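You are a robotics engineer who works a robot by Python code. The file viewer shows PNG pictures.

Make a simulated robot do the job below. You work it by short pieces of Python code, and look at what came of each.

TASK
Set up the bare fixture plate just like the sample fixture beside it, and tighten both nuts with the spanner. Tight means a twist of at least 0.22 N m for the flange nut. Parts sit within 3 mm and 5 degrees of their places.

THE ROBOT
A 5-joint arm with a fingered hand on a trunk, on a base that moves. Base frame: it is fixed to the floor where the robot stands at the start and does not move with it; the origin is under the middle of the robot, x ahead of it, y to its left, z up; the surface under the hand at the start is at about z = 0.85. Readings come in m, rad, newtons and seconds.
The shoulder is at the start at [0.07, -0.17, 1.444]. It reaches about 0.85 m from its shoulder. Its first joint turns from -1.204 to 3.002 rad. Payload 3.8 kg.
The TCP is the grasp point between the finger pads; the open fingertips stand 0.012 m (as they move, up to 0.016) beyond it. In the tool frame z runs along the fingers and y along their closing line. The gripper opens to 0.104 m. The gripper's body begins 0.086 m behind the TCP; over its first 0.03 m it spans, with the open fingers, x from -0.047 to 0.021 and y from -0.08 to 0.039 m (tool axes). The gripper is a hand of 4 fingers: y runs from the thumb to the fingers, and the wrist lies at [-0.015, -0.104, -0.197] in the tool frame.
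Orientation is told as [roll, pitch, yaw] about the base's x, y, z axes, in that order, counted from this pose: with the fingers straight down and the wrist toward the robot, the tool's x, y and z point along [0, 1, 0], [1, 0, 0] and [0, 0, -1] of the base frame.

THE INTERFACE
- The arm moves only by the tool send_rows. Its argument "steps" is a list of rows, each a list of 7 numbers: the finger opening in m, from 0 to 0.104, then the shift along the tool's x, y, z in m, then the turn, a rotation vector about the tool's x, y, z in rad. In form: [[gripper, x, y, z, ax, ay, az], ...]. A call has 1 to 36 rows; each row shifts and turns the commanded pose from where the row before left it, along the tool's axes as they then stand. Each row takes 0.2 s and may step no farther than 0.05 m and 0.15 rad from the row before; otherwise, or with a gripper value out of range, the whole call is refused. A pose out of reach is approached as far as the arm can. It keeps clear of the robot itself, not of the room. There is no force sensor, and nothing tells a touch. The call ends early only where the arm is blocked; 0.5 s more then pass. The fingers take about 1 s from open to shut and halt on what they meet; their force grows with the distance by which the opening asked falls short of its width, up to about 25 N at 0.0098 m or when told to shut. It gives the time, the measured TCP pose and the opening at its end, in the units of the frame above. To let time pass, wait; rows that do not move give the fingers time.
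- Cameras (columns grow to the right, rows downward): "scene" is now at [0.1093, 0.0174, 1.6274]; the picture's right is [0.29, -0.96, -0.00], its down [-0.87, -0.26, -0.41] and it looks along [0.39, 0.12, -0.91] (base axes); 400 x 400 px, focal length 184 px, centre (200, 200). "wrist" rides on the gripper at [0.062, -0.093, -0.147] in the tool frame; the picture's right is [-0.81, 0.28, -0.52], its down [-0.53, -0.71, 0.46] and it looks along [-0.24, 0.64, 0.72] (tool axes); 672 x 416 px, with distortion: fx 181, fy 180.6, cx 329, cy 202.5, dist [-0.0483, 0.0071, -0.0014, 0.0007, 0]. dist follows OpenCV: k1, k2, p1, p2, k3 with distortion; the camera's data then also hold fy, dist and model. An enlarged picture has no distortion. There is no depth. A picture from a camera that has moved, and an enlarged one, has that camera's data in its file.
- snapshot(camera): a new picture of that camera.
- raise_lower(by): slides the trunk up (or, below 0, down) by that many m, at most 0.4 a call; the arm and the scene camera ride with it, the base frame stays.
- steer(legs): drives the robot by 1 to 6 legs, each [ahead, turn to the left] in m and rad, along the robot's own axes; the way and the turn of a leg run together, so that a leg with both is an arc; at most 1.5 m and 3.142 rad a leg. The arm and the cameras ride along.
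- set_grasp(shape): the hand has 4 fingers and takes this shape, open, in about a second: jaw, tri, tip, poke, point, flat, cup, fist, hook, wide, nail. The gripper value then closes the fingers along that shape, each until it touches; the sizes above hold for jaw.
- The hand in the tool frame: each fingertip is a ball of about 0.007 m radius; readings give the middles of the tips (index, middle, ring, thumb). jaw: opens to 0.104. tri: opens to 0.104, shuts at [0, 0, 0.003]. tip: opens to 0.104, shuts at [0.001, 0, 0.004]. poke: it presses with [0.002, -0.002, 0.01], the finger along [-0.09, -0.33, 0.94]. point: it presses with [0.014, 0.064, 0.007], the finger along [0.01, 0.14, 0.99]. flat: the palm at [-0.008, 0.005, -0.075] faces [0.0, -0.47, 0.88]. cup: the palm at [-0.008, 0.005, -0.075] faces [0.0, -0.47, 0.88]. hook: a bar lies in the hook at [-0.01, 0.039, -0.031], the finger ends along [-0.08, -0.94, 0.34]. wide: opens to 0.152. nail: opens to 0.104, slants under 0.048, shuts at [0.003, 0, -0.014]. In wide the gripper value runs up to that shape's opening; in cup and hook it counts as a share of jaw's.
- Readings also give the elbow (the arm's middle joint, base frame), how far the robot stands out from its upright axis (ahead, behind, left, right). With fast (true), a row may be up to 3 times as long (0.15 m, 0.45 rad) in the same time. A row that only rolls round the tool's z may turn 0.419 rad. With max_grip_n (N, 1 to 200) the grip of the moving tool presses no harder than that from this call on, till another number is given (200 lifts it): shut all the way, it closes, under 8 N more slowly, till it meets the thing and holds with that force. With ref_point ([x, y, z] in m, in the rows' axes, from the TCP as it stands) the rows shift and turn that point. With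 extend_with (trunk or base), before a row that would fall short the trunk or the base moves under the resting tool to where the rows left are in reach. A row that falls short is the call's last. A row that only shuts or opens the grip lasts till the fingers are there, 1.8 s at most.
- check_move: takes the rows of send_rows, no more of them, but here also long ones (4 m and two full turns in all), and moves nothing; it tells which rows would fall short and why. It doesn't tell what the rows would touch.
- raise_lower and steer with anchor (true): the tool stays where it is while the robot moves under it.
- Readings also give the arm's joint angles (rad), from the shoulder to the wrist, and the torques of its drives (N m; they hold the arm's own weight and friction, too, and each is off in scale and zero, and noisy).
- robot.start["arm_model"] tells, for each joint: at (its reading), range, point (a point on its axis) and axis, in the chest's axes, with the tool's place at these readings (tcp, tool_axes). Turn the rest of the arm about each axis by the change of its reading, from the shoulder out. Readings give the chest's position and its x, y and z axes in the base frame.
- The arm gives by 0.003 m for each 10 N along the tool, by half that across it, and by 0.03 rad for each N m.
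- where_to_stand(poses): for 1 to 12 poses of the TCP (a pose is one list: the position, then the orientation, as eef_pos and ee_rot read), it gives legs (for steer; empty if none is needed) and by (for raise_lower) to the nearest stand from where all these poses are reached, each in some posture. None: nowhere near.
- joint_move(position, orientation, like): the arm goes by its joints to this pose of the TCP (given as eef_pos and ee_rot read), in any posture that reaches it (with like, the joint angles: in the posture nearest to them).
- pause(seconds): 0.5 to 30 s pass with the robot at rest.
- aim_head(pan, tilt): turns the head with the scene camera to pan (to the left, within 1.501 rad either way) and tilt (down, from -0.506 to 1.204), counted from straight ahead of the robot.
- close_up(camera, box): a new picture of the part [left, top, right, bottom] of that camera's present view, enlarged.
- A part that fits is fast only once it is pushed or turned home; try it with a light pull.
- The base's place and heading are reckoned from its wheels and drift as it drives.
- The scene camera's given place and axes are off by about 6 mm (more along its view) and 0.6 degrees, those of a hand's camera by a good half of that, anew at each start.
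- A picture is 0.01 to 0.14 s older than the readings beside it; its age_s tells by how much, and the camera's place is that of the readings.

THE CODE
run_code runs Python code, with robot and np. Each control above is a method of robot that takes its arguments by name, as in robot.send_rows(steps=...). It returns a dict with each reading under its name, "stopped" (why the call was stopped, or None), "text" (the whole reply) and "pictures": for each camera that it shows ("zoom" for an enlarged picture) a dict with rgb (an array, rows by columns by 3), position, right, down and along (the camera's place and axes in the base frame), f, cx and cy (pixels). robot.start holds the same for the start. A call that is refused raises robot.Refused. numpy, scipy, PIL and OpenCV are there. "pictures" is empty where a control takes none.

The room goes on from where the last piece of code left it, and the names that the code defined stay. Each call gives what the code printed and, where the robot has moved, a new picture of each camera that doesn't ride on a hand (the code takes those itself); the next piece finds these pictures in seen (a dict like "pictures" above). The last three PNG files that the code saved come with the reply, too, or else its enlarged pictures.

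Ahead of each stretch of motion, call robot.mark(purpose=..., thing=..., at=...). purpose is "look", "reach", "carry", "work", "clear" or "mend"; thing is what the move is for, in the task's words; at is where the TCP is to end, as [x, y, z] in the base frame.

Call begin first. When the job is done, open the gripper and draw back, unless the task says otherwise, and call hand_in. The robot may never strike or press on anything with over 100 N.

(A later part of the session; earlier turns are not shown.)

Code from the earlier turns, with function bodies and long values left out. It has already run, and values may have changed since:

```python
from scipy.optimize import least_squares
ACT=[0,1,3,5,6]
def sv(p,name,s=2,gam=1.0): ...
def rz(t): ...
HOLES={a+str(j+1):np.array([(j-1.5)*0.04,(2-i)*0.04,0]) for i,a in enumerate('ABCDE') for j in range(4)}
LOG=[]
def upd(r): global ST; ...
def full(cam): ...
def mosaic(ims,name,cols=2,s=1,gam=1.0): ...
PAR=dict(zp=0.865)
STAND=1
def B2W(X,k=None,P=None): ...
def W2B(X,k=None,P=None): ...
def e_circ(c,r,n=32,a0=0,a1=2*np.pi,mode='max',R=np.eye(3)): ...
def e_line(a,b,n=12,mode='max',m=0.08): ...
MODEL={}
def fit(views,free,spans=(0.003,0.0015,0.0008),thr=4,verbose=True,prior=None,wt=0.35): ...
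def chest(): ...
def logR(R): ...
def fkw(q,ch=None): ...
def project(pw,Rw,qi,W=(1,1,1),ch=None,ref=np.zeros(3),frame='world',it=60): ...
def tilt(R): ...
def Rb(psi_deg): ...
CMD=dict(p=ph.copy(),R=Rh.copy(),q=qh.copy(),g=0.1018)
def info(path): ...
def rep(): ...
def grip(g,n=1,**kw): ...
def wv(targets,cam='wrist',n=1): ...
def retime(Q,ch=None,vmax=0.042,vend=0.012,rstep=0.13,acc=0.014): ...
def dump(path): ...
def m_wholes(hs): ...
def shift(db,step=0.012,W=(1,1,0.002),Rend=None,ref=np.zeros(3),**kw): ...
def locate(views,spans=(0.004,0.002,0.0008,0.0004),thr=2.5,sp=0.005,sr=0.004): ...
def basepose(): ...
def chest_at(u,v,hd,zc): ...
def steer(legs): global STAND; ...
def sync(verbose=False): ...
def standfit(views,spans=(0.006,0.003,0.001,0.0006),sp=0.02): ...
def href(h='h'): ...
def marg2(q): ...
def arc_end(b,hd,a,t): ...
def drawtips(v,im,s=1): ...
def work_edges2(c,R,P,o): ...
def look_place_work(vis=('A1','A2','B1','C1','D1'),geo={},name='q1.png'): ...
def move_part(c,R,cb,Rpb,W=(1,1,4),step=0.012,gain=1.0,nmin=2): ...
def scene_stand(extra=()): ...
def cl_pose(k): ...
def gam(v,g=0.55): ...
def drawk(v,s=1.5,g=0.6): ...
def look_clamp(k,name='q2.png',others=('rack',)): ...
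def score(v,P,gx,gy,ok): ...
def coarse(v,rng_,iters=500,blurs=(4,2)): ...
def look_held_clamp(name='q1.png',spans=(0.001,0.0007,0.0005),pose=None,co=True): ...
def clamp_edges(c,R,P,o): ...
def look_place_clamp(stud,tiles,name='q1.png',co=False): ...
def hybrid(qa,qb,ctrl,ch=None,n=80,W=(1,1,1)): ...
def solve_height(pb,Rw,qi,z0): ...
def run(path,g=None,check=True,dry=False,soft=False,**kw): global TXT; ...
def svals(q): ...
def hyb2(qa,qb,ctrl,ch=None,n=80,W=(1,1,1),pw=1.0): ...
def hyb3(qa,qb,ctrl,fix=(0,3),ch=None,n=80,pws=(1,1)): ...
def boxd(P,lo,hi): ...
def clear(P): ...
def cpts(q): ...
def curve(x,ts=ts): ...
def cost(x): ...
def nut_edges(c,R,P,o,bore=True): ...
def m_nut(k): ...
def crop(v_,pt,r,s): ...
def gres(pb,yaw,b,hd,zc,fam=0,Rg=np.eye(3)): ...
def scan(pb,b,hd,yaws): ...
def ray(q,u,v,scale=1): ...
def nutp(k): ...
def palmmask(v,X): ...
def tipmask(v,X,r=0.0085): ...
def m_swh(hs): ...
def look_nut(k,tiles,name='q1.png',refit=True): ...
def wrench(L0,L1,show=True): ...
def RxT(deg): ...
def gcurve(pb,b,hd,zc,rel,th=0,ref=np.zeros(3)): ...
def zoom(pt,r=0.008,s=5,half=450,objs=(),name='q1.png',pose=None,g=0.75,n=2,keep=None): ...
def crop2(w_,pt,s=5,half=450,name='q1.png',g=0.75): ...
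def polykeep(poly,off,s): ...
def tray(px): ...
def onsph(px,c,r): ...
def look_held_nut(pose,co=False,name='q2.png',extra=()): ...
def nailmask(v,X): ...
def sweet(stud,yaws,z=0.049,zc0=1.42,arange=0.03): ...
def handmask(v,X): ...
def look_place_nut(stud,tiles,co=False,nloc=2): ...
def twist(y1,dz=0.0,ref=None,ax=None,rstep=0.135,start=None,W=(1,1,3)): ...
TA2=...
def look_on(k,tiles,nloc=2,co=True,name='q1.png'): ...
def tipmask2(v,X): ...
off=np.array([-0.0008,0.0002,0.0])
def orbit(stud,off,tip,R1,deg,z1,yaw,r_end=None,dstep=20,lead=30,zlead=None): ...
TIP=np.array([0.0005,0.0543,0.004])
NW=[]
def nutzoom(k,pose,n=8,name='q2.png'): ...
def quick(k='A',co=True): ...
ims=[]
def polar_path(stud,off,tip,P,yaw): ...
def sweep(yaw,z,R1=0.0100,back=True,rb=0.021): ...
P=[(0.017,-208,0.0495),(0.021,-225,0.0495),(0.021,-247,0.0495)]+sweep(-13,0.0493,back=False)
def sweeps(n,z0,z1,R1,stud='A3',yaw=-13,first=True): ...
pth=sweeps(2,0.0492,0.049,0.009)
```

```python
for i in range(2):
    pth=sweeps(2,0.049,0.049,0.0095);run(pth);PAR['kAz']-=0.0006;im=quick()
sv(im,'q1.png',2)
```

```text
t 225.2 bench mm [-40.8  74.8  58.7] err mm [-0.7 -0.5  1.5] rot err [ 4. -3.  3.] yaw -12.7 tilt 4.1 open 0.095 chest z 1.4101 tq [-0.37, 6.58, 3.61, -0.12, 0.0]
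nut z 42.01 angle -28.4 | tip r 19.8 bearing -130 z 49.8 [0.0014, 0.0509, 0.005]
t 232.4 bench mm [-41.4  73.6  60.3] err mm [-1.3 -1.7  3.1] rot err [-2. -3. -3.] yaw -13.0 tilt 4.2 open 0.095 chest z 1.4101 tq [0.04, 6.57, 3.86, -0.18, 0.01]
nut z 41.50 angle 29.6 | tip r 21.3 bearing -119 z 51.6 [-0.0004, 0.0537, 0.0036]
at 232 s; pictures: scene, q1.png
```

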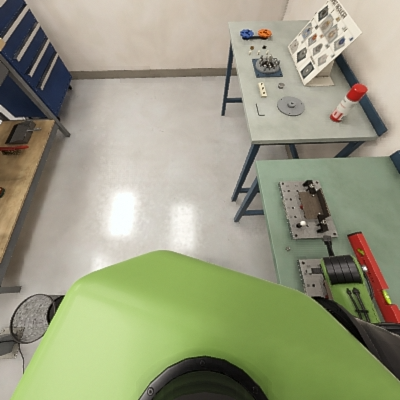

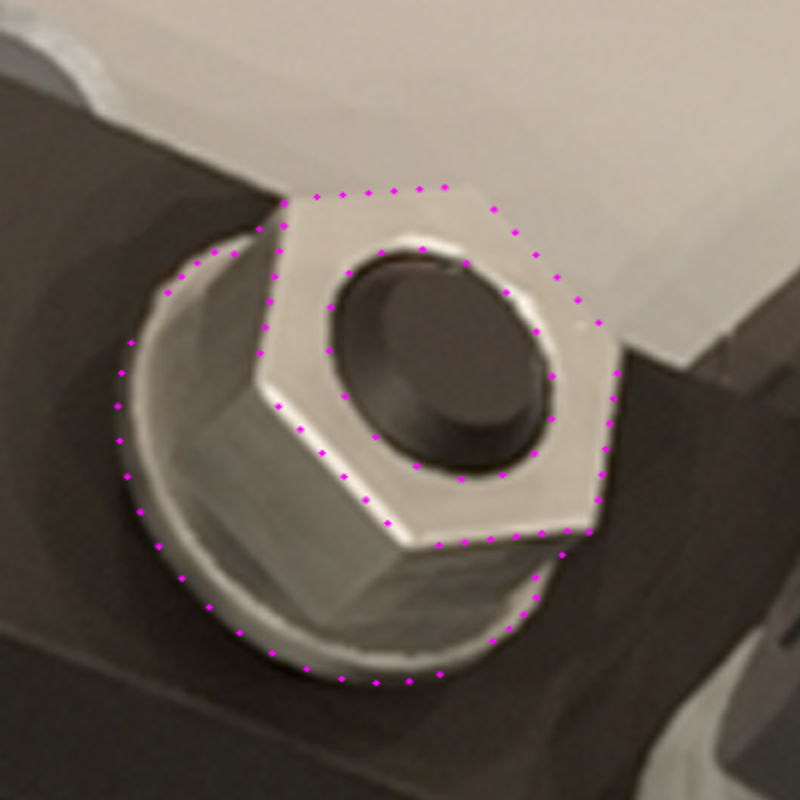

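```python
PAR.update(kSu=PAR['su']+0.02,kSv=PAR['sv']-0.08,kSz=0.04,kSa=0.0,tS=0.0501,tA=0.0501,tE=0.0501,tr=0.0031);MODEL['nutS']=lambda P,o:nut_edges(np.array([P['kSu'],P['kSv'],P['kSz']]),rz(P['kSa']),P,o,False)
MODEL['nutA']=lambda P,o:nut_edges(np.array([P['kAu'],P['kAv'],P['kAz']]),rz(P['kAa']),P,o,False)
for k in 'SAE': MODEL['top'+k]=(lambda k:lambda P,o:[e_circ([P[f'k{k}u'],P[f'k{k}v'],P['t'+k]],P['tr'],24,mode='near')])(k)
vs=wv(TA2+[(nutp('A')+[0,0,0.004],0.006,['nutA','topA']),(nutp('S')+[0,0,0.004],0.012,['nutS','topS'])],n=4)
for v_ in vs[:3]: v_.keep=handmask
locate(vs[:2]);fit([gam(vs[2])],dict(cAu=.001,cAv=.001,cAa=.03),(0.001,0.0006),thr=2)
gam(vs[3],0.5);gam(vs[4],0.5)
coarse(vs[4],dict(kSa=.4,kSu=.0005,kSv=.0005),iters=600)
for k,v_ in (('A',vs[3]),('S',vs[4])):
    fit([v_],{f'k{k}u':.001,f'k{k}v':.001,f'k{k}a':.1,'t'+k:.002,'tr':.0002},(0.0006,0.0004,0.0002),thr=0.8);print('stud above nut bottom',(PAR['t'+k]-PAR[f'k{k}z'])*1e3)
mosaic([drawk(vs[2],1.2),crop2(vs[3],nutp('A')+[0,0,0.005],5,250,None,0.5),crop2(vs[4],nutp('S')+[0,0,0.005],2,250,None,0.5)],'q1.png',3)
tb,Rt=vs[0].toolb();print((np.array([tb+Rt@f-HOLES['A3'] for f in ST['fingertips']])*1e3).round(1)[0])
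```

```text
med [0.34, 0.7] tool by vision [-42.27  73.87  59.  ] -reading [-0.91  0.25 -1.28] -cmd [-2.16 -1.47  1.79]
views [(114, 0.91)]
cAu=20.36(0.03)  cAv=79.50(0.04)  cAa=-1568.86(1.80)
views [(89, 0.53)]
kAu=19.84(0.05)  kAv=79.81(0.04)  kAa=514.88(21.27)  tA=50.79(0.11)  tr=3.01(0.05)
stud above nut bottom 9.282081366799193
views [(88, 0.4)]
kSu=20.30(0.04)  kSv=259.94(0.03)  kSa=-534.91(15.75)  tS=50.45(0.07)  tr=2.96(0.04)
stud above nut bottom 10.44536908050741
[-10.4 -18.6  51.6]
at 232 s; pictures: none, as the robot has not moved
```

```python
MODEL['nutA']=m_nut('A')
def gap(k,tiles=None,n=4):
    vs=wv((tiles or TA2)[:2]+[(nutp(k)+[0,0,0.004],0.006,[lambda P,o:nut_edges(np.array([P[f'k{k}u'],P[f'k{k}v'],P[f'k{k}z']]),rz(P[f'k{k}a']),P,o,False)])],n=n)
    for v_ in vs[:2]: v_.keep=handmask
    pz=vs[0].pose;loc={f'n{pz}_{j}':(0.005 if j<3 else 0.004) for j in range(6)};fit(vs[:2],loc,(0.004,0.002,0.0008,0.0004),prior={j:0 for j in loc},thr=2.5,verbose=False)
    v_=gam(vs[-1],0.5);v_.keep=tipmask2;coarse(v_,{f'k{k}z':.0004,f'k{k}a':.35},iters=450,blurs=(2.5,1.5));PAR[f'k{k}a']=(PAR[f'k{k}a']+np.pi/6)%(np.pi/3)-np.pi/6
    fit([v_],{f'k{k}z':.001,f'k{k}a':.1,f'k{k}u':.0002,f'k{k}v':.0002},(0.0005,0.0003,0.0002),thr=1.5,prior={f'k{k}u':0.0198,f'k{k}v':HOLES[k+'3'][1]-0.0002},verbose=False)
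    z=PAR[f'k{k}z'];v_.objs=v_.objs+['top'+k];PAR['t'+k]=0.0507;PAR['tr']=0.003
    fit([v_],{f'k{k}u':.001,f'k{k}v':.001,f'k{k}a':.1,'t'+k:.002},(0.0005,0.0003,0.0002),thr=0.8,verbose=False);NW.append(v_)
    tb,Rt=vs[0].toolb();t_=tb+Rt@ST['fingertips'][0]-HOLES[k+'3']
    print('nut z %.2f gap by stud %.2f angle %.1f | tip r %.1f bearing %.0f z %.1f'%(z*1e3,10.45-(PAR['t'+k]-z)*1e3,np.degrees(PAR[f'k{k}a']),np.hypot(*t_[:2])*1e3,np.degrees(np.arctan2(t_[1],t_[0])),t_[2]*1e3));return crop2(v_,nutp(k)+[0,0,0.005],5,300,None,0.5)
ims=[]
for i in range(2):
    pth=sweeps(2,0.049,0.049,0.0095);run(pth);PAR['kAz']-=0.0005;ims.append(gap('A'))
mosaic(ims,'q1.png',2)
```

```text
t 239.6 bench mm [-41.7  73.5  59.3] err mm [-1.6 -1.8  2.1] rot err [-0. -4.  1.] yaw -12.8 tilt 4.1 open 0.095 chest z 1.4101 tq [-0.46, 7.37, 3.77, -0.05, 0.04]
nut z 41.26 gap by stud 0.85 angle -10.7 | tip r 21.2 bearing -118 z 51.0
t 246.8 bench mm [-42.4  73.5  60.1] err mm [-2.3 -1.9  2.9] rot err [-4. -3. -3.] yaw -13.0 tilt 4.2 open 0.0931 chest z 1.4101 tq [-0.54, 6.7, 3.88, -0.19, 0.03]
nut z 40.81 gap by stud 0.41 angle 27.5 | tip r 21.2 bearing -117 z 51.3
at 247 s; pictures: scene, q1.png
```

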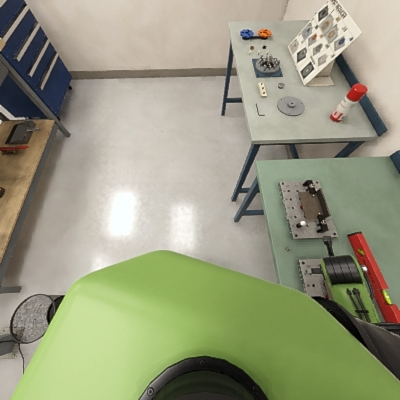

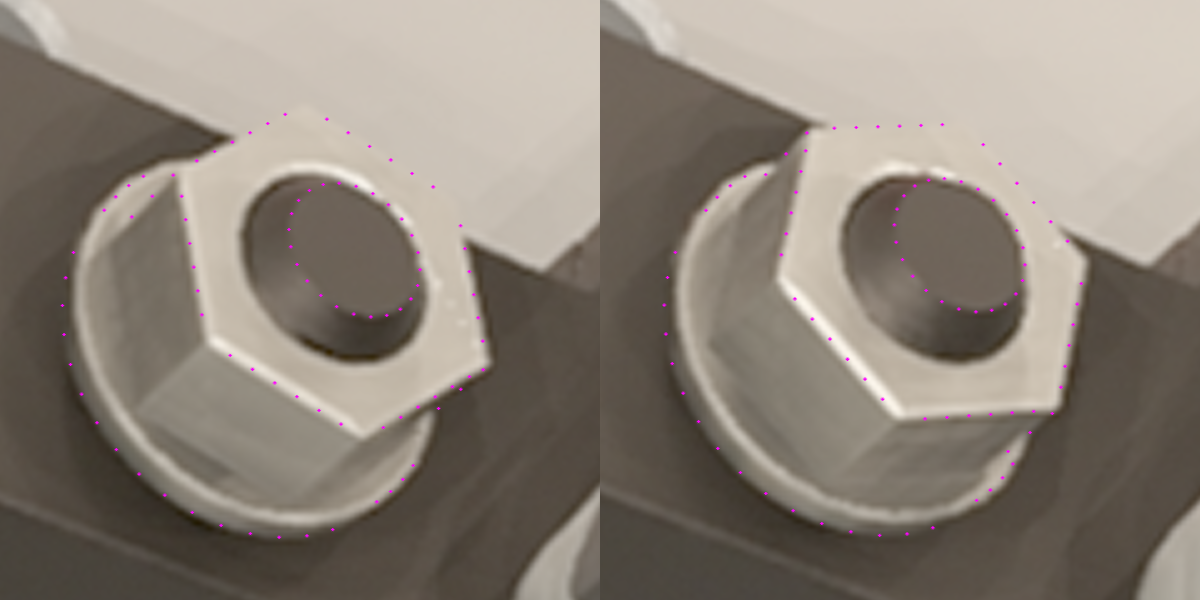

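```python
old=dict(CMD);sync(True);print('aim - my record',((W2B(CMD['p'])-W2B(old['p']))*1e3).round(2),(logR(CMD['R']@old['R'].T)*1e3).round(1));rep()
tb,Rt=NW[-1].toolb();print('vision - aim',((tb-W2B(CMD['p']))*1e3).round(2))
```

```text
cmd vs model [ 0.4 -2.6 -0. ] q diff [ 0.005 -0.004 -0.003  0.002 -0.001] fit 0.56
aim - my record [-1.65 -1.39  2.59] [-0.6  0.9 -1.3]
t 246.8 bench mm [-42.4  73.5  60.1] err mm [-0.6 -0.5  0.3] rot err [-3. -4. -2.] yaw -13.0 tilt 4.2 open 0.0931 chest z 1.4101 tq [-0.54, 6.7, 3.88, -0.19, 0.03]
vision - aim [-0.7  -0.36 -0.73]
at 247 s; pictures: scene
```

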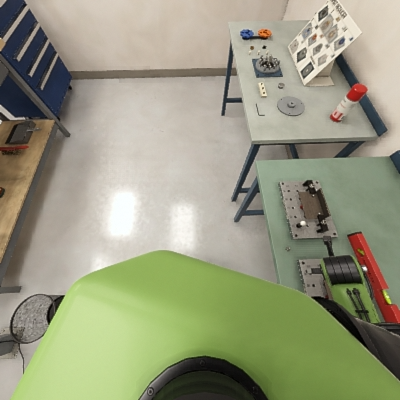

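```python
off=np.array([-0.0007,-0.0001,-0.0002])
pth=sweeps(2,0.0492,0.0492,0.0095);run(pth);old=dict(CMD);sync();print('aim - my record',((W2B(CMD['p'])-W2B(old['p']))*1e3).round(2))
PAR['kAz']-=0.0004;sv(gap('A'),'q1.png',1.3)
```

```text
t 254.2 bench mm [-41.7  73.6  59.8] err mm [-1.5 -2.   2.2] rot err [-2. -1. -3.] yaw -13.0 tilt 4.3 open 0.0919 chest z 1.4101 tq [-0.07, 6.55, 3.58, -0.16, 0.02]
aim - my record [-0.38 -0.25  0.45]
nut z 40.64 gap by stud 0.21 angle -27.1 | tip r 20.2 bearing -121 z 51.6
at 254 s; pictures: scene, q1.png
```

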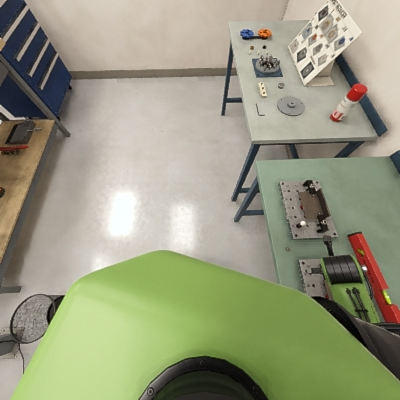

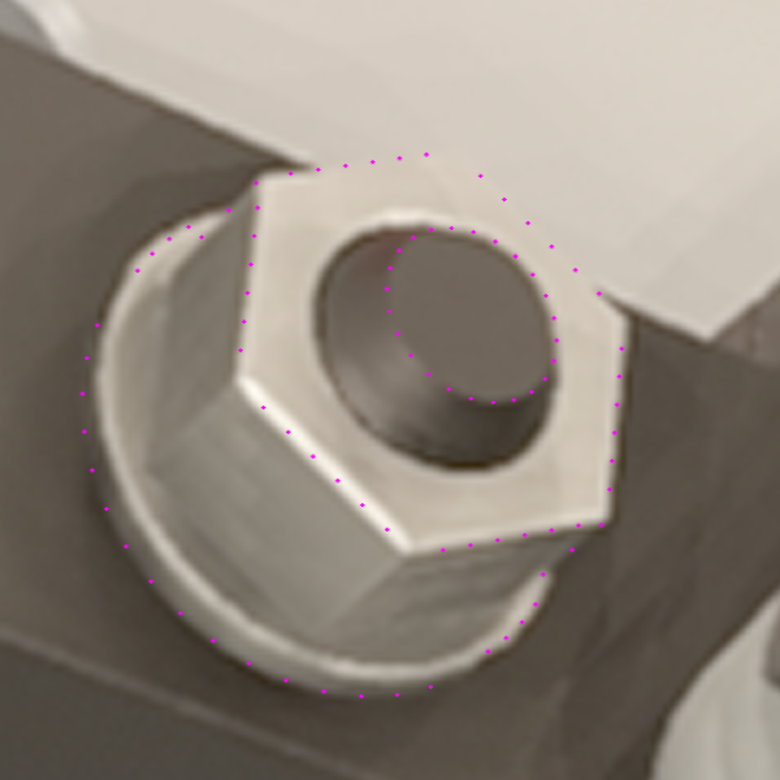

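```python
for L_ in LOG[-9:]:
    q=np.array(L_['joint angles'])[ACT];print(L_['time'],(W2B(L_['eef_pos'])*1e3).round(1),(W2B(fkw(q)[0])*1e3).round(1),q,L_['chest position'],np.array(L_['joint torques'])[ACT],L_['robot x, y, heading'])
print(CMD['q'].round(3),W2B(CMD['p'])*1e3);print(TXT[:200])
```

```text
206.2 [-42.5  84.5  58.9] [-41.3  87.1  59.4] [-0.459  0.62   2.152 -1.726  1.749] [-0.1262, -0.0714, 1.4104] [4.69 7.31 5.64 2.16 0.03] [-0.1302, -0.0694, 1.599]
207.1 [-41.5  96.2  59.8] [-41.2  94.5  60.3] [-0.445  0.614  2.149 -1.716  1.728] [-0.1266, -0.0701, 1.4101] [-0.16  8.01  3.8  -0.18  0.06] [-0.1302, -0.0692, 1.601]
210.6 [-41.2  75.1  58.4] [-40.   74.4  58.5] [-0.515  0.653  2.168 -1.688  1.785] [-0.1254, -0.0699, 1.4101] [-0.3   6.74  3.72 -0.1   0.04] [-0.1302, -0.0693, 1.599]
217.9 [-41.1  75.9  57.7] [-40.9  74.3  58.4] [-0.52   0.654  2.171 -1.682  1.787] [-0.1256, -0.0701, 1.4101] [-0.44  6.79  3.89 -0.08  0.03] [-0.1302, -0.0693, 1.599]
225.2 [-40.8  74.8  58.7] [-41.5  73.4  59.3] [-0.524  0.656  2.176 -1.684  1.792] [-0.1254, -0.07, 1.4101] [-0.37  6.58  3.61 -0.12  0.  ] [-0.1302, -0.0693, 1.599]
232.4 [-41.4  73.6  60.3] [-41.3  73.4  60.1] [-0.518  0.654  2.176 -1.696  1.789] [-0.1256, -0.0702, 1.4101] [ 0.04  6.57  3.86 -0.18  0.01] [-0.1302, -0.0693, 1.599]
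239.6 [-41.7  73.5  59.3] [-41.1  73.   59.5] [-0.522  0.656  2.175 -1.689  1.791] [-0.1255, -0.0701, 1.4101] [-0.46  7.37  3.77 -0.05  0.04] [-0.1302, -0.0693, 1.599]
246.8 [-42.4  73.5  60.1] [-41.5  72.3  60.2] [-0.522  0.656  2.178 -1.695  1.789] [-0.1256, -0.0702, 1.4101] [-0.54  6.7   3.88 -0.19  0.03] [-0.1302, -0.0693, 1.599]
254.2 [-41.7  73.6  59.8] [-40.8  74.1  58.9] [-0.517  0.653  2.171 -1.689  1.787] [-0.1256, -0.0698, 1.4101] [-0.07  6.55  3.58 -0.16  0.02] [-0.1302, -0.0693, 1.599]
[-0.513  0.65   2.167 -1.687  1.783] [-40.5937  75.3848  58.0397]
time: 254.2
eef_pos: [0.2462, 0.1988, 0.9273]
ee_rot: [-0.003, 0.075, 0.134]
opening: 0.0919
shape: nail
fingertips: [[-0.0004, 0.0533, 0.0021], [-0.0095, -0.0038, -0.0471], [-0.0252, -0.0067, -0.0547
at 254 s; pictures: none, as the robot has not moved
```

```python
run0=run
def run(*a,**k):
    r=run0(*a,**k)
    if r is not None:
        g=CMD['g'];sync()
    return r
b0,h0=basepose();b0=b0[:2];zc0=chest()[0][2]
s_=wv([(nutp('1')+[0,0,0.004],0.02,['nut1'])],'scene',n=2)
LP1=nutp('1')+[0,0,-0.0062];res=[]
for a in np.arange(-0.2,0.05,0.01):
    for t in np.arange(-10,36,1.):
        b,h=arc_end(b0,h0,a,np.radians(t))
        for yaw in (5,12):
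            for zc in (1.36,1.385,1.41,1.435):
                q,g,ok=gres(LP1,yaw,b,h,zc)
                if ok and abs(g)<0.012 and marg2(q)>0.12:
                    dE=np.linalg.norm(HOLES['E3'][:2]-b);res.append((abs(a)+0.003*abs(t)+abs(dE-0.52)*2,a,t,yaw,zc,dE,marg2(q),q.round(2),b.round(3)))
res.sort(key=lambda r:r[0])
for r_ in res[:14]: print(np.round(r_[:7],3),r_[7],r_[8])
```

```text
[ 0.165 -0.03  35.     5.     1.36   0.505  0.308] [-0.84  0.76  2.11 -1.56  2.27] [-0.485 -0.076]
[ 0.17  -0.04  34.     5.     1.36   0.506  0.361] [-0.79  0.75  2.09 -1.58  2.22] [-0.486 -0.085]
[ 0.174 -0.04  35.     5.     1.36   0.505  0.338] [-0.81  0.76  2.1  -1.57  2.25] [-0.485 -0.085]
[ 0.175 -0.05  33.     5.     1.36   0.507  0.414] [-0.74  0.73  2.08 -1.59  2.17] [-0.487 -0.095]
[ 0.179 -0.05  34.     5.     1.36   0.506  0.392] [-0.76  0.75  2.08 -1.59  2.2 ] [-0.486 -0.095]
[ 0.18  -0.06  32.     5.     1.36   0.508  0.4  ] [-0.68  0.71  2.06 -1.61  2.11] [-0.487 -0.105]
[ 0.184 -0.06  33.     5.     1.36   0.508  0.406] [-0.71  0.73  2.06 -1.6   2.15] [-0.487 -0.105]
[ 0.188 -0.07  32.     5.     1.36   0.509  0.393] [-0.65  0.71  2.04 -1.61  2.09] [-0.488 -0.115]
[ 0.195 -0.08  32.     5.     1.36   0.51   0.386] [-0.62  0.71  2.03 -1.62  2.07] [-0.488 -0.125]
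[ 0.196 -0.07  34.    12.     1.36   0.508  0.407] [-0.75  0.77  2.06 -1.52  2.1 ] [-0.487 -0.115]
[ 0.198 -0.09  31.     5.     1.36   0.513  0.375] [-0.56  0.69  2.   -1.63  2.02] [-0.49  -0.135]
[ 0.199 -0.08  33.    12.     1.36   0.51   0.462] [-0.69  0.75  2.05 -1.53  2.05] [-0.488 -0.125]
[ 0.2   -0.07  35.    12.     1.36   0.507  0.383] [-0.77  0.78  2.07 -1.51  2.14] [-0.486 -0.115]
[ 0.202 -0.09  32.     5.     1.36   0.512  0.38 ] [-0.59  0.71  2.01 -1.63  2.05] [-0.489 -0.135]
at 254 s; pictures: 1175_zoom.png, 1176_zoom.png
```

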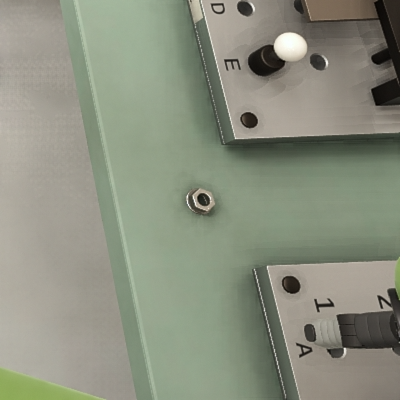

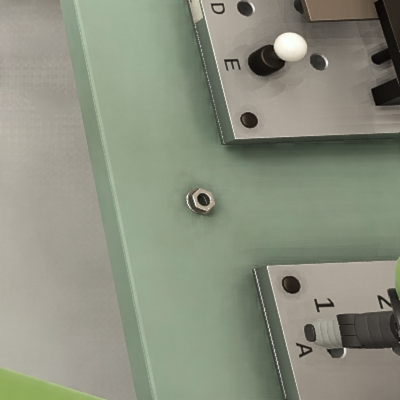

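```python
res=[]
for a in np.arange(-0.1,0.12,0.01):
    for t in np.arange(-10,30,1.):
        b,h=arc_end(b0,h0,a,np.radians(t))
        for yaw in (72,76):
            for zc in (1.335,1.36,1.385,1.41):
                q,g,ok=gres(LP1,yaw,b,h,zc)
                if ok and abs(g)<0.012 and marg2(q)>0.15:
                    dE=np.linalg.norm(HOLES['E3'][:2]-b);res.append((abs(a)+0.004*abs(t)+abs(dE-0.52)*2+0.3*abs(zc-1.35),a,t,yaw,zc,dE,marg2(q),q.round(2),b.round(3)))
res.sort(key=lambda r:r[0])
for r_ in res[:14]: print(np.round(r_[:7],3),r_[7],r_[8])
```

```text
[ 0.077 -0.    11.    72.     1.335  0.506  0.314] [-0.84  0.9   2.15 -0.72  1.04] [-0.484 -0.046]
[ 0.08  -0.    12.    72.     1.36   0.506  0.344] [-0.81  0.81  2.07 -0.67  0.96] [-0.484 -0.046]
[ 0.081 -0.    12.    76.     1.335  0.506  0.27 ] [-0.88  0.96  2.14 -0.66  1.06] [-0.484 -0.046]
[ 0.084 -0.    13.    72.     1.36   0.506  0.319] [-0.83  0.83  2.07 -0.66  0.99] [-0.484 -0.046]
[ 0.084 -0.    13.    76.     1.36   0.506  0.308] [-0.84  0.86  2.06 -0.61  0.97] [-0.484 -0.046]
[ 0.087  0.01  10.    72.     1.335  0.504  0.304] [-0.85  0.89  2.16 -0.72  1.01] [-0.482 -0.036]
[ 0.089  0.01  11.    72.     1.36   0.504  0.334] [-0.82  0.8   2.08 -0.66  0.93] [-0.482 -0.036]
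[ 0.09   0.01  11.    76.     1.335  0.504  0.261] [-0.89  0.95  2.15 -0.65  1.04] [-0.482 -0.036]
[ 0.091 -0.    13.    72.     1.385  0.506  0.373] [-0.78  0.73  1.98 -0.61  0.89] [-0.484 -0.046]
[ 0.092 -0.01  13.    72.     1.335  0.507  0.294] [-0.86  0.94  2.14 -0.72  1.1 ] [-0.487 -0.056]
[ 0.092 -0.01  13.    76.     1.335  0.507  0.279] [-0.87  0.98  2.13 -0.66  1.09] [-0.487 -0.056]
[ 0.093  0.01  12.    76.     1.36   0.504  0.299] [-0.85  0.85  2.07 -0.6   0.94] [-0.482 -0.036]
[ 0.095 -0.01  14.    72.     1.36   0.507  0.329] [-0.82  0.84  2.06 -0.67  1.01] [-0.487 -0.056]
[ 0.095 -0.    14.    72.     1.385  0.506  0.351] [-0.8   0.74  1.98 -0.6   0.92] [-0.484 -0.046]
at 254 s; pictures: none, as the robot has not moved
```

```python
YW=73;aP=-0.03;zc=chest()[0][2]
LP1=nutp('1')-rz(np.radians(YW))@[0,0.002,0]+[0,0,-0.0062]
def f(t):
    b,h=arc_end(b0,h0,aP,np.radians(t[0]));return [gres(LP1,YW,b,h,zc)[1]*100]
tP=least_squares(f,[14.]).x[0];bP,hP=arc_end(b0,h0,aP,np.radians(tP));chP=chest_at(*bP,hP,zc);print(tP,bP,gres(LP1,YW,bP,hP,zc))
qP=gres(LP1,YW,bP,hP,zc)[0];qH=project(B2W(LP1+[0,0,0.085]),Rb(YW),qP,(1,1,1),chP);print(qH,tilt(fkw(qH,chP)[1]))
qa=CMD['q'];pa,pb_=fkw(qa)[0],fkw(qH)[0];print(W2B(pa),W2B(pb_))
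Q=hyb2(qa,qH,[pa+[0,0,0.035],pa+(pb_-pa)*0.6+[0,0,0.03]],pw=1.6)
pth=retime(Q);info(pth);dump(pth)
print([np.round(W2B(o[0]+o[1]@[0,0.054,0.013])*1e3).astype(int).tolist() for o in pth[:6]],[np.round(W2B(o[0]+o[1]@[0,-0.056,0.015])*1e3).astype(int).tolist() for o in pth[:8]])
```

```text
18.181091471720762 [-0.4896 -0.0755] (array([-0.7461,  0.7145,  1.8491, -0.5385,  0.9266]), np.float64(-1.2113295840925664e-12), np.True_)
[-0.9474  1.148   2.1555 -0.7736  1.3772] 4.582883552902444
[-0.0406  0.0754  0.058 ] [-0.0483  0.0728  0.0586]
rows 13 margin 0.20 maxtilt 4.6 end [-0.0483  0.0728  0.0586] yaw 54.4 tilt 4.6 q [-0.95  1.15  2.16 -0.77  1.38]
[-40.7  75.4  66.7] yaw -12 tilt 3.7 [-0.52  0.67  2.2  -1.7   1.78]
[-41.1  75.2  74.1] yaw -8 tilt 3.1 [-0.55  0.7   2.23 -1.68  1.76]
[-41.7  75.   79.2] yaw -4 tilt 2.6 [-0.58  0.73  2.25 -1.64  1.73]
[-42.5  74.8  82.1] yaw 2 tilt 2.3 [-0.63  0.77  2.27 -1.57  1.69]
[-43.5  74.4  82.6] yaw 9 tilt 2.1 [-0.68  0.82  2.28 -1.48  1.65]
[-44.4  74.1  81.1] yaw 17 tilt 2.3 [-0.73  0.88  2.28 -1.38  1.61]
[-45.3  73.9  78.3] yaw 24 tilt 2.7 [-0.78  0.93  2.27 -1.27  1.56]
[-46.1  73.6  74.6] yaw 31 tilt 3.3 [-0.83  0.98  2.26 -1.16  1.52]
[-46.9  73.4  70.2] yaw 38 tilt 3.8 [-0.87  1.03  2.23 -1.05  1.47]
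[-47.5  73.2  66. ] yaw 45 tilt 4.2 [-0.9   1.08  2.21 -0.95  1.44]
[-47.9  73.   62.6] yaw 49 tilt 4.4 [-0.92  1.11  2.18 -0.87  1.41]
[-48.2  72.9  60.1] yaw 52 tilt 4.5 [-0.94  1.14  2.17 -0.81  1.39]
[-48.3  72.8  58.6] yaw 54 tilt 4.6 [-0.95  1.15  2.16 -0.77  1.38]
[[11, 65, 50], [12, 67, 58], [12, 71, 64], [11, 77, 67], [9, 83, 68], [7, 89, 66]] [[-96, 87, 55], [-97, 84, 62], [-98, 79, 67], [-99, 73, 69], [-99, 65, 70], [-98, 58, 68], [-97, 51, 66], [-94, 44, 62]]
at 254 s; pictures: none, as the robot has not moved
```

```python
robot.mark(purpose='reach',thing='second flange nut',at=[float(v) for v in B2W(LP1)])
gs=[0.095,0.09,0.08,0.065,0.05,0.038,0.028]+[0.0235]*(len(pth)-7)
run(pth,gs,max_grip_n=5)
steer([[aP,float(np.radians(tP))]])
s_=wv([([0,0.34,0.015],0.13,['sholes'])],'scene');standfit(s_);print(basepose())
sv(full('wrist'),'q1.png',2,0.8)
```

```text
t 257.2 bench mm [-48.9  73.9  57.6] err mm [-0.6  1.1 -1.1] rot err [-2.  0. -0.] yaw 54.4 tilt 4.7 open 0.0238 chest z 1.4101 tq [-1.43, 7.34, 2.67, 0.07, 0.01]
cmd vs model [4.4 1.5 0.4] q diff [ 0.006 -0.006 -0.001  0.    -0.005] fit 0.57
base (array([-0.4898, -0.0754,  0.5413]), np.float64(89.19727092474214))
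t 258.8 bench mm [-112.1  173.1   57.9] err mm [ 0.4 -1.1 -0.3] rot err [-1. -1. -1.] yaw 72.4 tilt 4.8 open 0.0238 chest z 1.4088 tq [-0.61, 6.45, 2.42, 0.21, 0.05]
stand change [ 1.1  0.1 -1.7] med [1.14] {'s165': [-0.0, -0.1, -0.2, 0.1, 0.7, -0.3]}
(array([-0.4907, -0.0759,  0.5413]), np.float64(89.29181846891939))
at 259 s; pictures: scene, q1.png
```

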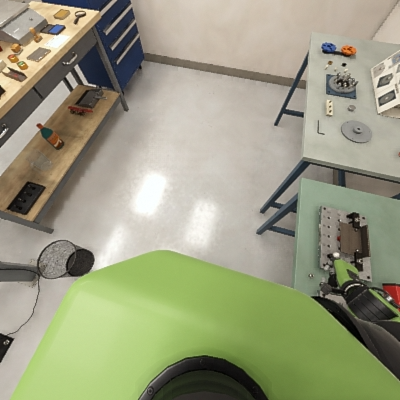

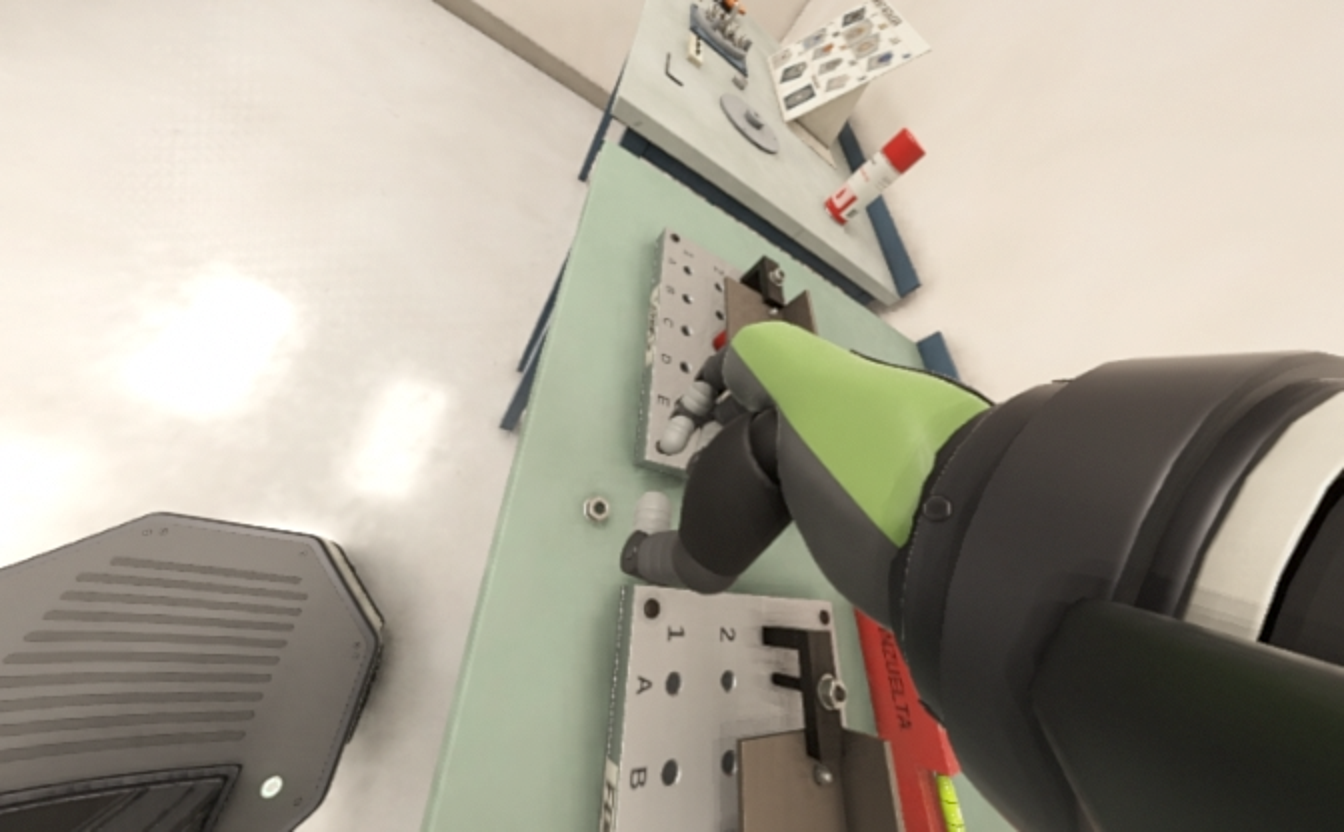

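```python
MODEL['sfront']=lambda P,o:[e_line([P['su']-.09,P['sv']-.13,0],[P['su']-.09,P['sv']+.05,0],20),e_line([P['su']-.09,P['sv']-.13,0],[P['su']-.06,P['sv']-.13,0],6)]
TN1=[([-0.05,0.085,0],0.04,[m_wholes(['A1','A2','B1']),'plate']),([-0.075,0.29,0],0.05,[m_swh(['C1','B1','D1']),'sfront'])]
def look_nut(k,tiles,name='q1.png',refit=True):
    vs=wv(tiles+[(nutp(k)+[0,0,0.004],0.012,['nut'+k])])
    for v_ in vs: v_.keep=handmask
    vs[-1].keep=nailmask;locate(vs[:-1])
    if refit: 
        coarse(vs[-1],{f'k{k}u':.001,f'k{k}v':.001,f'k{k}a':.03},iters=300,blurs=(2,))
        fit(vs[-1:],{f'k{k}u':.001,f'k{k}v':.001,f'k{k}a':.05},(0.0006,0.0004,0.0003),thr=2)
    mosaic([drawk(v_,1) for v_ in vs[:-1]]+[drawtips(vs[-1],drawk(vs[-1],1,0.8))],name,2);return vs
vs=look_nut('1',TN1);tb,Rt=vs[0].toolb()
Rg=Rb(YW);Rtb=rz(-PAR[f'sa{STAND}'])@Rg
d=nutp('1')-Rtb@[0.002,0.0,0]+[0,0,-0.0062+0.024]-tb;print(d)
if np.linalg.norm(d[:2])<0.006:
    run(shift(d,W=(1,1,1),Rend=Rg,step=0.016))
    vs=look_nut('1',TN1);tb,Rt=vs[0].toolb();print('nut in tool',(Rt.T@(nutp('1')-tb)*1e3).round(1),ST['fingertips'])
    print('sample corner in tool',(Rt.T@([PAR['su']-.09,PAR['sv']-.13,0]-tb)*1e3).round(1))
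```

```text
med [0.36, 0.53] tool by vision [-112.89  174.67   57.9 ] -reading [0.57 1.43 0.02] -cmd [ 0.96  0.38 -0.26]
views [(82, 0.57)]
k1u=-114.02(0.04)  k1v=173.58(0.04)  k1a=91.26(15.23)
[ 0.0008 -0.0017 -0.0601]
t 260.3 bench mm [-113.3  173.3   -3.1] err mm [-0.3  0.7 -1.2] rot err [-1. -2. -3.] yaw 73.0 tilt 0.9 open 0.0238 chest z 1.4088 tq [-2.23, 6.54, 2.96, 0.41, 0.04]
med [0.72, 0.77] tool by vision [-113.09  173.42   -2.28] -reading [0.24 0.13 0.84] -cmd [-0.02  0.81 -0.2 ]
views [(57, 0.59)]
k1u=-114.04(0.04)  k1v=173.78(0.04)  k1a=85.82(19.17)
nut in tool [ 0.9  0.4 17.7] [[0.0026, 0.019, -0.0141], [-0.0095, -0.0038, -0.0471], [-0.0252, -0.0067, -0.0547], [0.0015, -0.0198, -0.015]]
sample corner in tool [-11.6  41.5  -3.1]
at 260 s; pictures: scene, q1.png
```

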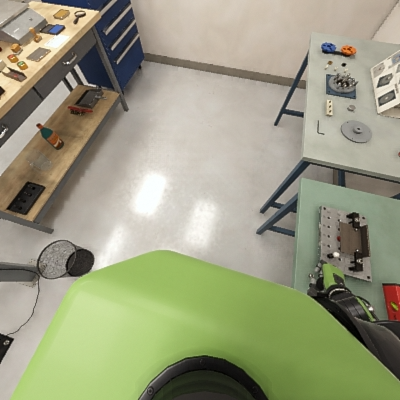

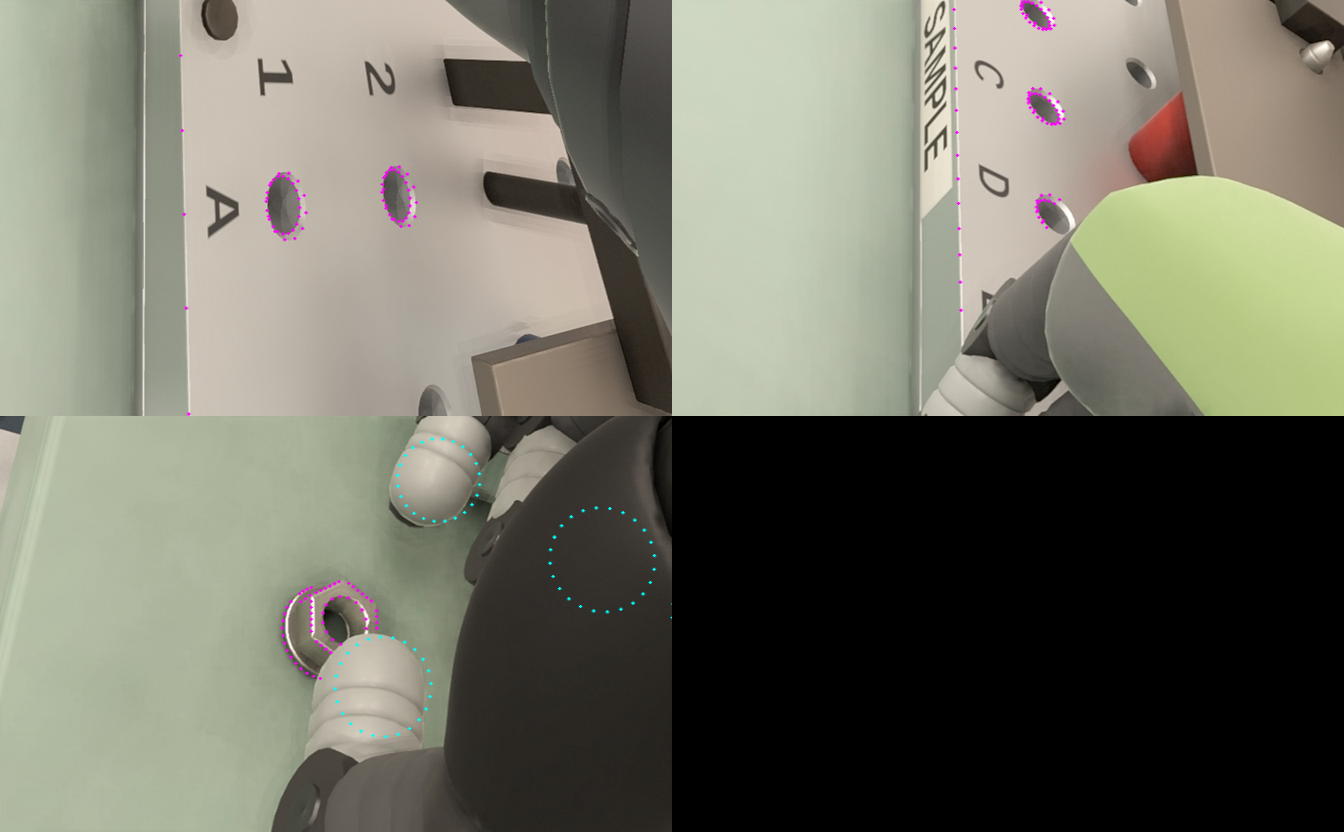

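```python
d=nutp('1')-Rtb@[0.0022,-0.0005,0]+[0,0,-0.0066]-tb;print(d)
run(shift(d,W=(1,1,1),Rend=Rg,step=0.009));print(ST['fingertips'])
vs=look_nut('1',TN1);tb,Rt=vs[0].toolb();print('nut in tool',(Rt.T@(nutp('1')-tb)*1e3).round(1))
```

```text
[ 0.0013  0.0002 -0.0243]
t 261.5 bench mm [-111.8  173.8  -25.8] err mm [0.  1.  0.6] rot err [-1. -1. -0.] yaw 73.0 tilt 0.1 open 0.0241 chest z 1.4092 tq [-2.81, 6.75, 2.77, 0.22, 0.1]
[[0.0026, 0.0181, -0.014], [-0.0095, -0.0038, -0.0471], [-0.0252, -0.0067, -0.0547], [0.0015, -0.0198, -0.015]]
med [0.82, 0.68] tool by vision [-111.74  174.4   -25.11] -reading [0.03 0.63 0.72] -cmd [0.09 1.44 1.2 ]
views [(62, 0.48)]
k1u=-113.42(0.04)  k1v=174.25(0.04)  k1a=94.10(14.70)
nut in tool [ 1.6 -0.7 -5.1]
at 261 s; pictures: scene, q1.png
```

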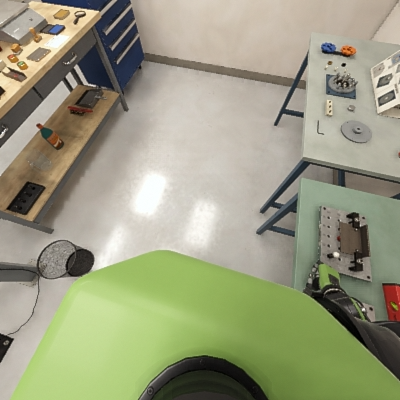

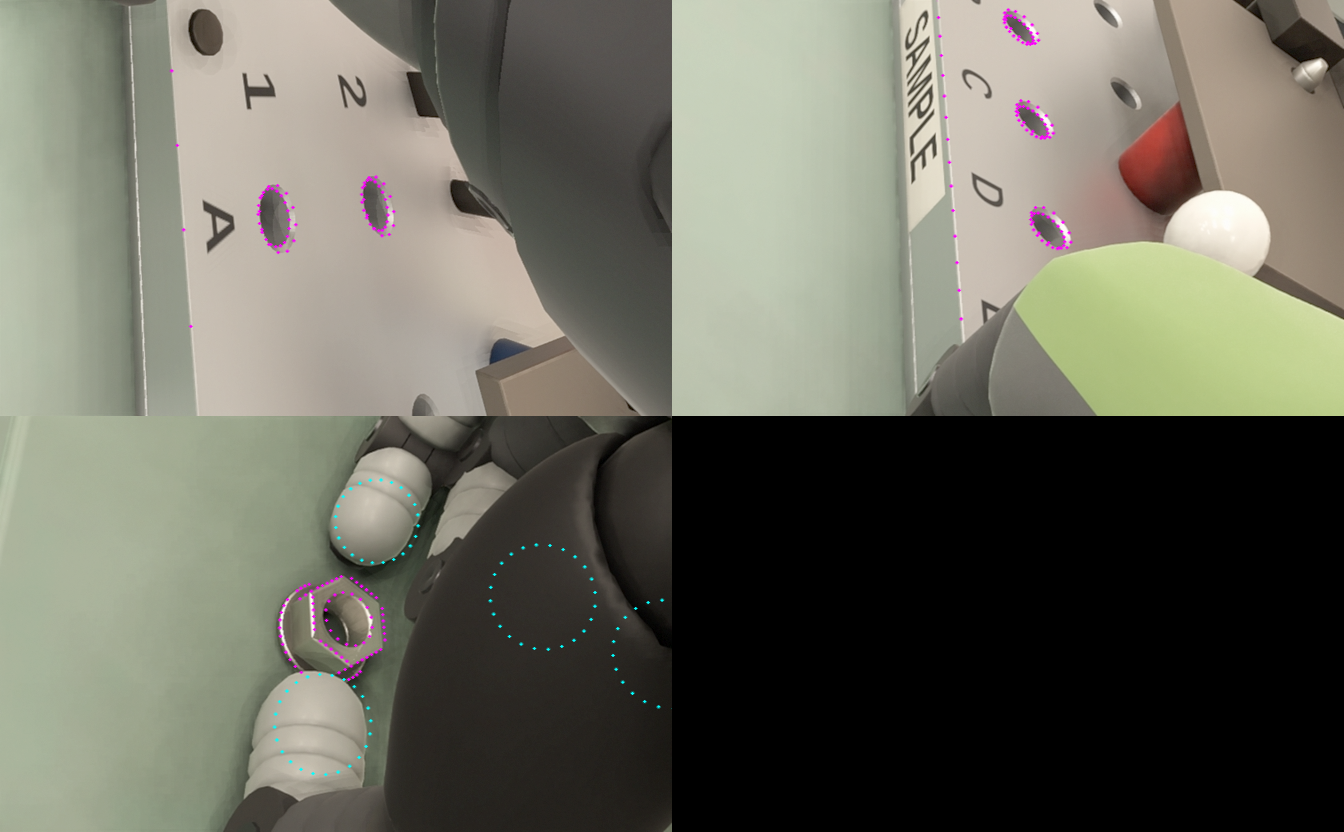

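```python
run0(shift([0,0,-0.001],W=(1,1,1),Rend=Rg,nmin=1));grip(0.0,max_grip_n=5)
if 0.009<ST['opening']<0.017:
    robot.mark(purpose='carry',thing='second flange nut',at=[float(v) for v in B2W(HOLES['E3']+[0,0,0.04])])
    run(shift([0,0,0.018],W=(1,1,1),Rend=Rg,step=0.007));print(ST['fingertips'])
vs=wv(TN1)
for v_ in vs: v_.keep=handmask
locate(vs);tb,Rt=vs[0].toolb()
PAR.update(hx=0.0016,hy=-0.001,hz=-0.0042,ha=0.0,hb=0.0,hc=0.08)
c,R,hv=look_held_nut(vs[0].pose,co=True)
```

```text
t 262.0 bench mm [-112.   173.9  -25.9] err mm [-0.2  0.9  1.4] rot err [ 0. -1.  0.] yaw 73.0 tilt 0.1 open 0.0241 chest z 1.4091 tq [-3.27, 6.34, 1.68, 0.16, 0.07]
t 262.7 bench mm [-111.5  175.7  -25.1] err mm [0.4 2.7 2.2] rot err [3. 0. 1.] yaw 73.1 tilt 0.2 open 0.0156 chest z 1.4091 tq [-3.77, 5.58, 1.63, -0.01, -0.02]
tips [[2.6, 13.1, -13.8], [-8.7, -4.4, -47.7], [-25.2, -6.7, -54.7], [2.1, -16.1, -13.9]]
t 264.0 bench mm [-112.4  173.2   -9.6] err mm [-0.6  0.2 -0.3] rot err [-0.  5. -4.] yaw 72.9 tilt 0.6 open 0.0111 chest z 1.4087 tq [-2.87, 6.95, 3.35, 0.39, 0.02]
[[0.0028, 0.012, -0.0136], [-0.0085, -0.0035, -0.0566], [-0.0253, -0.007, -0.0624], [0.0032, -0.0149, -0.015]]
med [0.74, 0.81] tool by vision [-111.06  174.1    -9.09] -reading [1.37 0.94 0.53] -cmd [0.69 1.06 0.17]
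views [(52, 0.69)]
hx=1.02(0.17)  hy=-0.34(0.27)  hz=-4.16(0.37)  ha=-47.70(17.59)  hb=-65.33(11.46)  hc=122.05(18.32)
nut [-112.08  174.11   -4.91] rpy [-3.1 -2.3 65.9]
at 264 s; pictures: scene, q2.png
```

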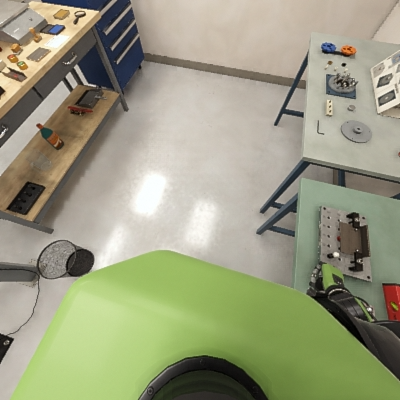

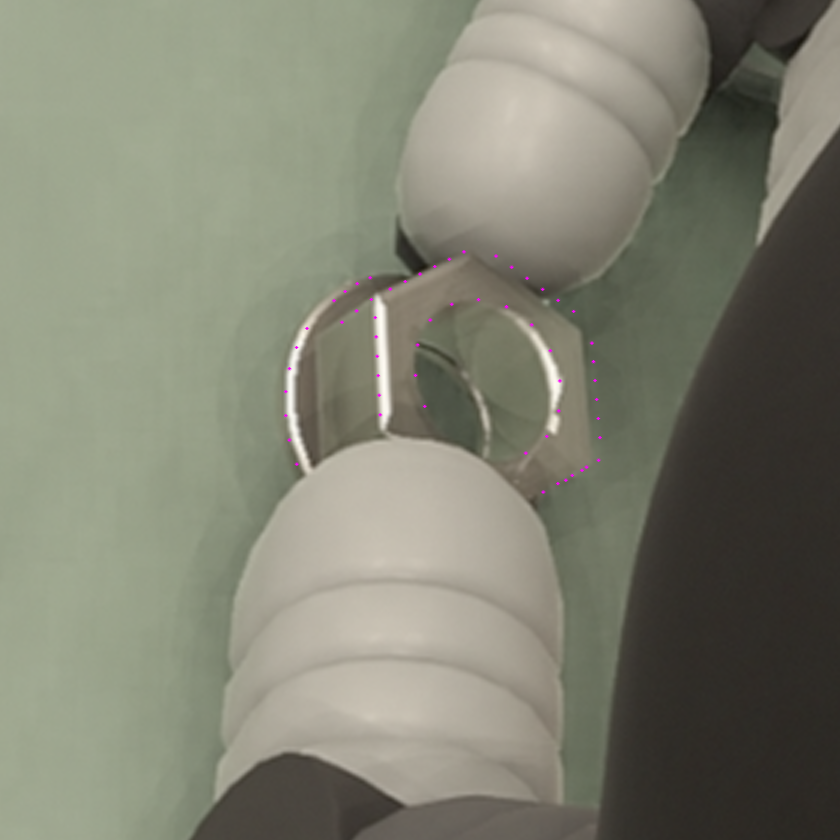

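```python
PAR.update(hx=0.0016,hy=-0.001,hz=-0.0042,ha=0.0,hb=-0.01)
b0,h0=basepose();b0=b0[:2]
xS,bS,qS=sweet('E3',np.linspace(12,-48,7),z=0.044,zc0=1.402);qF=qS[0];print(bS)
chS=chest_at(*bS,xS[1],chest()[0][2])
qH=project(B2W(HOLES['E3']+[0,0,0.085]),Rb(12),qF,(1,1,1),chS,href())
qa=CMD['q'];pa,pb_=fkw(qa)[0],fkw(qH)[0];print(W2B(pa),W2B(pb_),qH)
Q=hyb2(qa,qH,[pa+[0,0,0.075],pa+(pb_-pa)*0.3+[0,0,0.075]],pw=1.5)
pth=retime(Q);info(pth);dump(pth)
```

```text
a 0.0068 heading 55.82 zc 1.4016 d 0.5087 g [-0.2  0.3  0.3 -0.1 -0.4 -0.3  0.4] margin [0.37 0.44 0.45 0.46 0.41 0.29 0.18] q0 [-0.78 -0.71 -0.63 -0.56 -0.48 -0.41 -0.35]
[-0.4885 -0.0685]
[-0.1118  0.173  -0.0093] [-0.058   0.1954  0.0808] [-0.9257  1.2646  2.155  -1.0363  1.8862]
rows 9 margin 0.16 maxtilt 4.4 end [-0.058   0.1954  0.0808] yaw 45.5 tilt 0.1 q [-0.93  1.26  2.16 -1.04  1.89]
[-111.7  173.1   -0.2] yaw 73 tilt 1.0 [-0.81  0.83  1.95 -0.6   1.05]
[-111.   173.4   15.7] yaw 72 tilt 1.8 [-0.84  0.9   2.01 -0.65  1.14]
[-108.6  174.4   38.4] yaw 70 tilt 3.2 [-0.89  1.02  2.09 -0.73  1.3 ]
[-102.   177.2   62.6] yaw 65 tilt 4.4 [-0.95  1.18  2.16 -0.85  1.53]
[-91.1 181.7  77.6] yaw 58 tilt 4.2 [-0.98  1.3   2.2  -0.94  1.74]
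[-79.6 186.5  82.9] yaw 53 tilt 3.1 [-0.99  1.34  2.2  -0.99  1.86]
[-69.6 190.6  83.3] yaw 50 tilt 1.7 [-0.97  1.33  2.18 -1.01  1.9 ]
[-62.3 193.6  82. ] yaw 47 tilt 0.6 [-0.95  1.29  2.17 -1.03  1.89]
[-58.  195.4  80.8] yaw 45 tilt 0.1 [-0.93  1.26  2.16 -1.04  1.89]
at 264 s; pictures: none, as the robot has not moved
```

```python
run(pth)
steer([[float(xS[0]),float(np.radians(xS[1]-h0))]])
s_=wv([([0,0.34,0.015],0.13,['sholes'])],'scene');standfit(s_);print(basepose())
sv(full('wrist'),'q1.png',2,0.8)
```

```text
t 266.4 bench mm [-58.7 194.1  80.7] err mm [-0.7 -1.3 -0.1] rot err [-2.  2. -1.] yaw 45.4 tilt 0.1 open 0.0111 chest z 1.4101 tq [0.47, 7.3, 1.81, -0.31, 0.05]
cmd vs model [ 1.5 -0.7  0.5] q diff [ 0.01  -0.016 -0.001  0.001 -0.019] fit 0.58
base (array([-0.4884, -0.0687,  0.5424]), np.float64(55.09618255442945))
t 268.5 bench mm [ 20.1 -88.1  81.2] err mm [-0.1 -0.   0.4] rot err [-1. -1.  1.] yaw 11.2 tilt 0.1 open 0.0111 chest z 1.4099 tq [0.13, 7.76, 2.18, -0.27, 0.02]
stand change [-0.2 -2.3 -2.7] med [0.49] {'s171': [0.0, 0.0, 0.1, -0.2, -0.3, 0.1]}
(array([-0.4873, -0.068 ,  0.5424]), np.float64(55.25179293491911))
at 268 s; pictures: scene, q1.png
```

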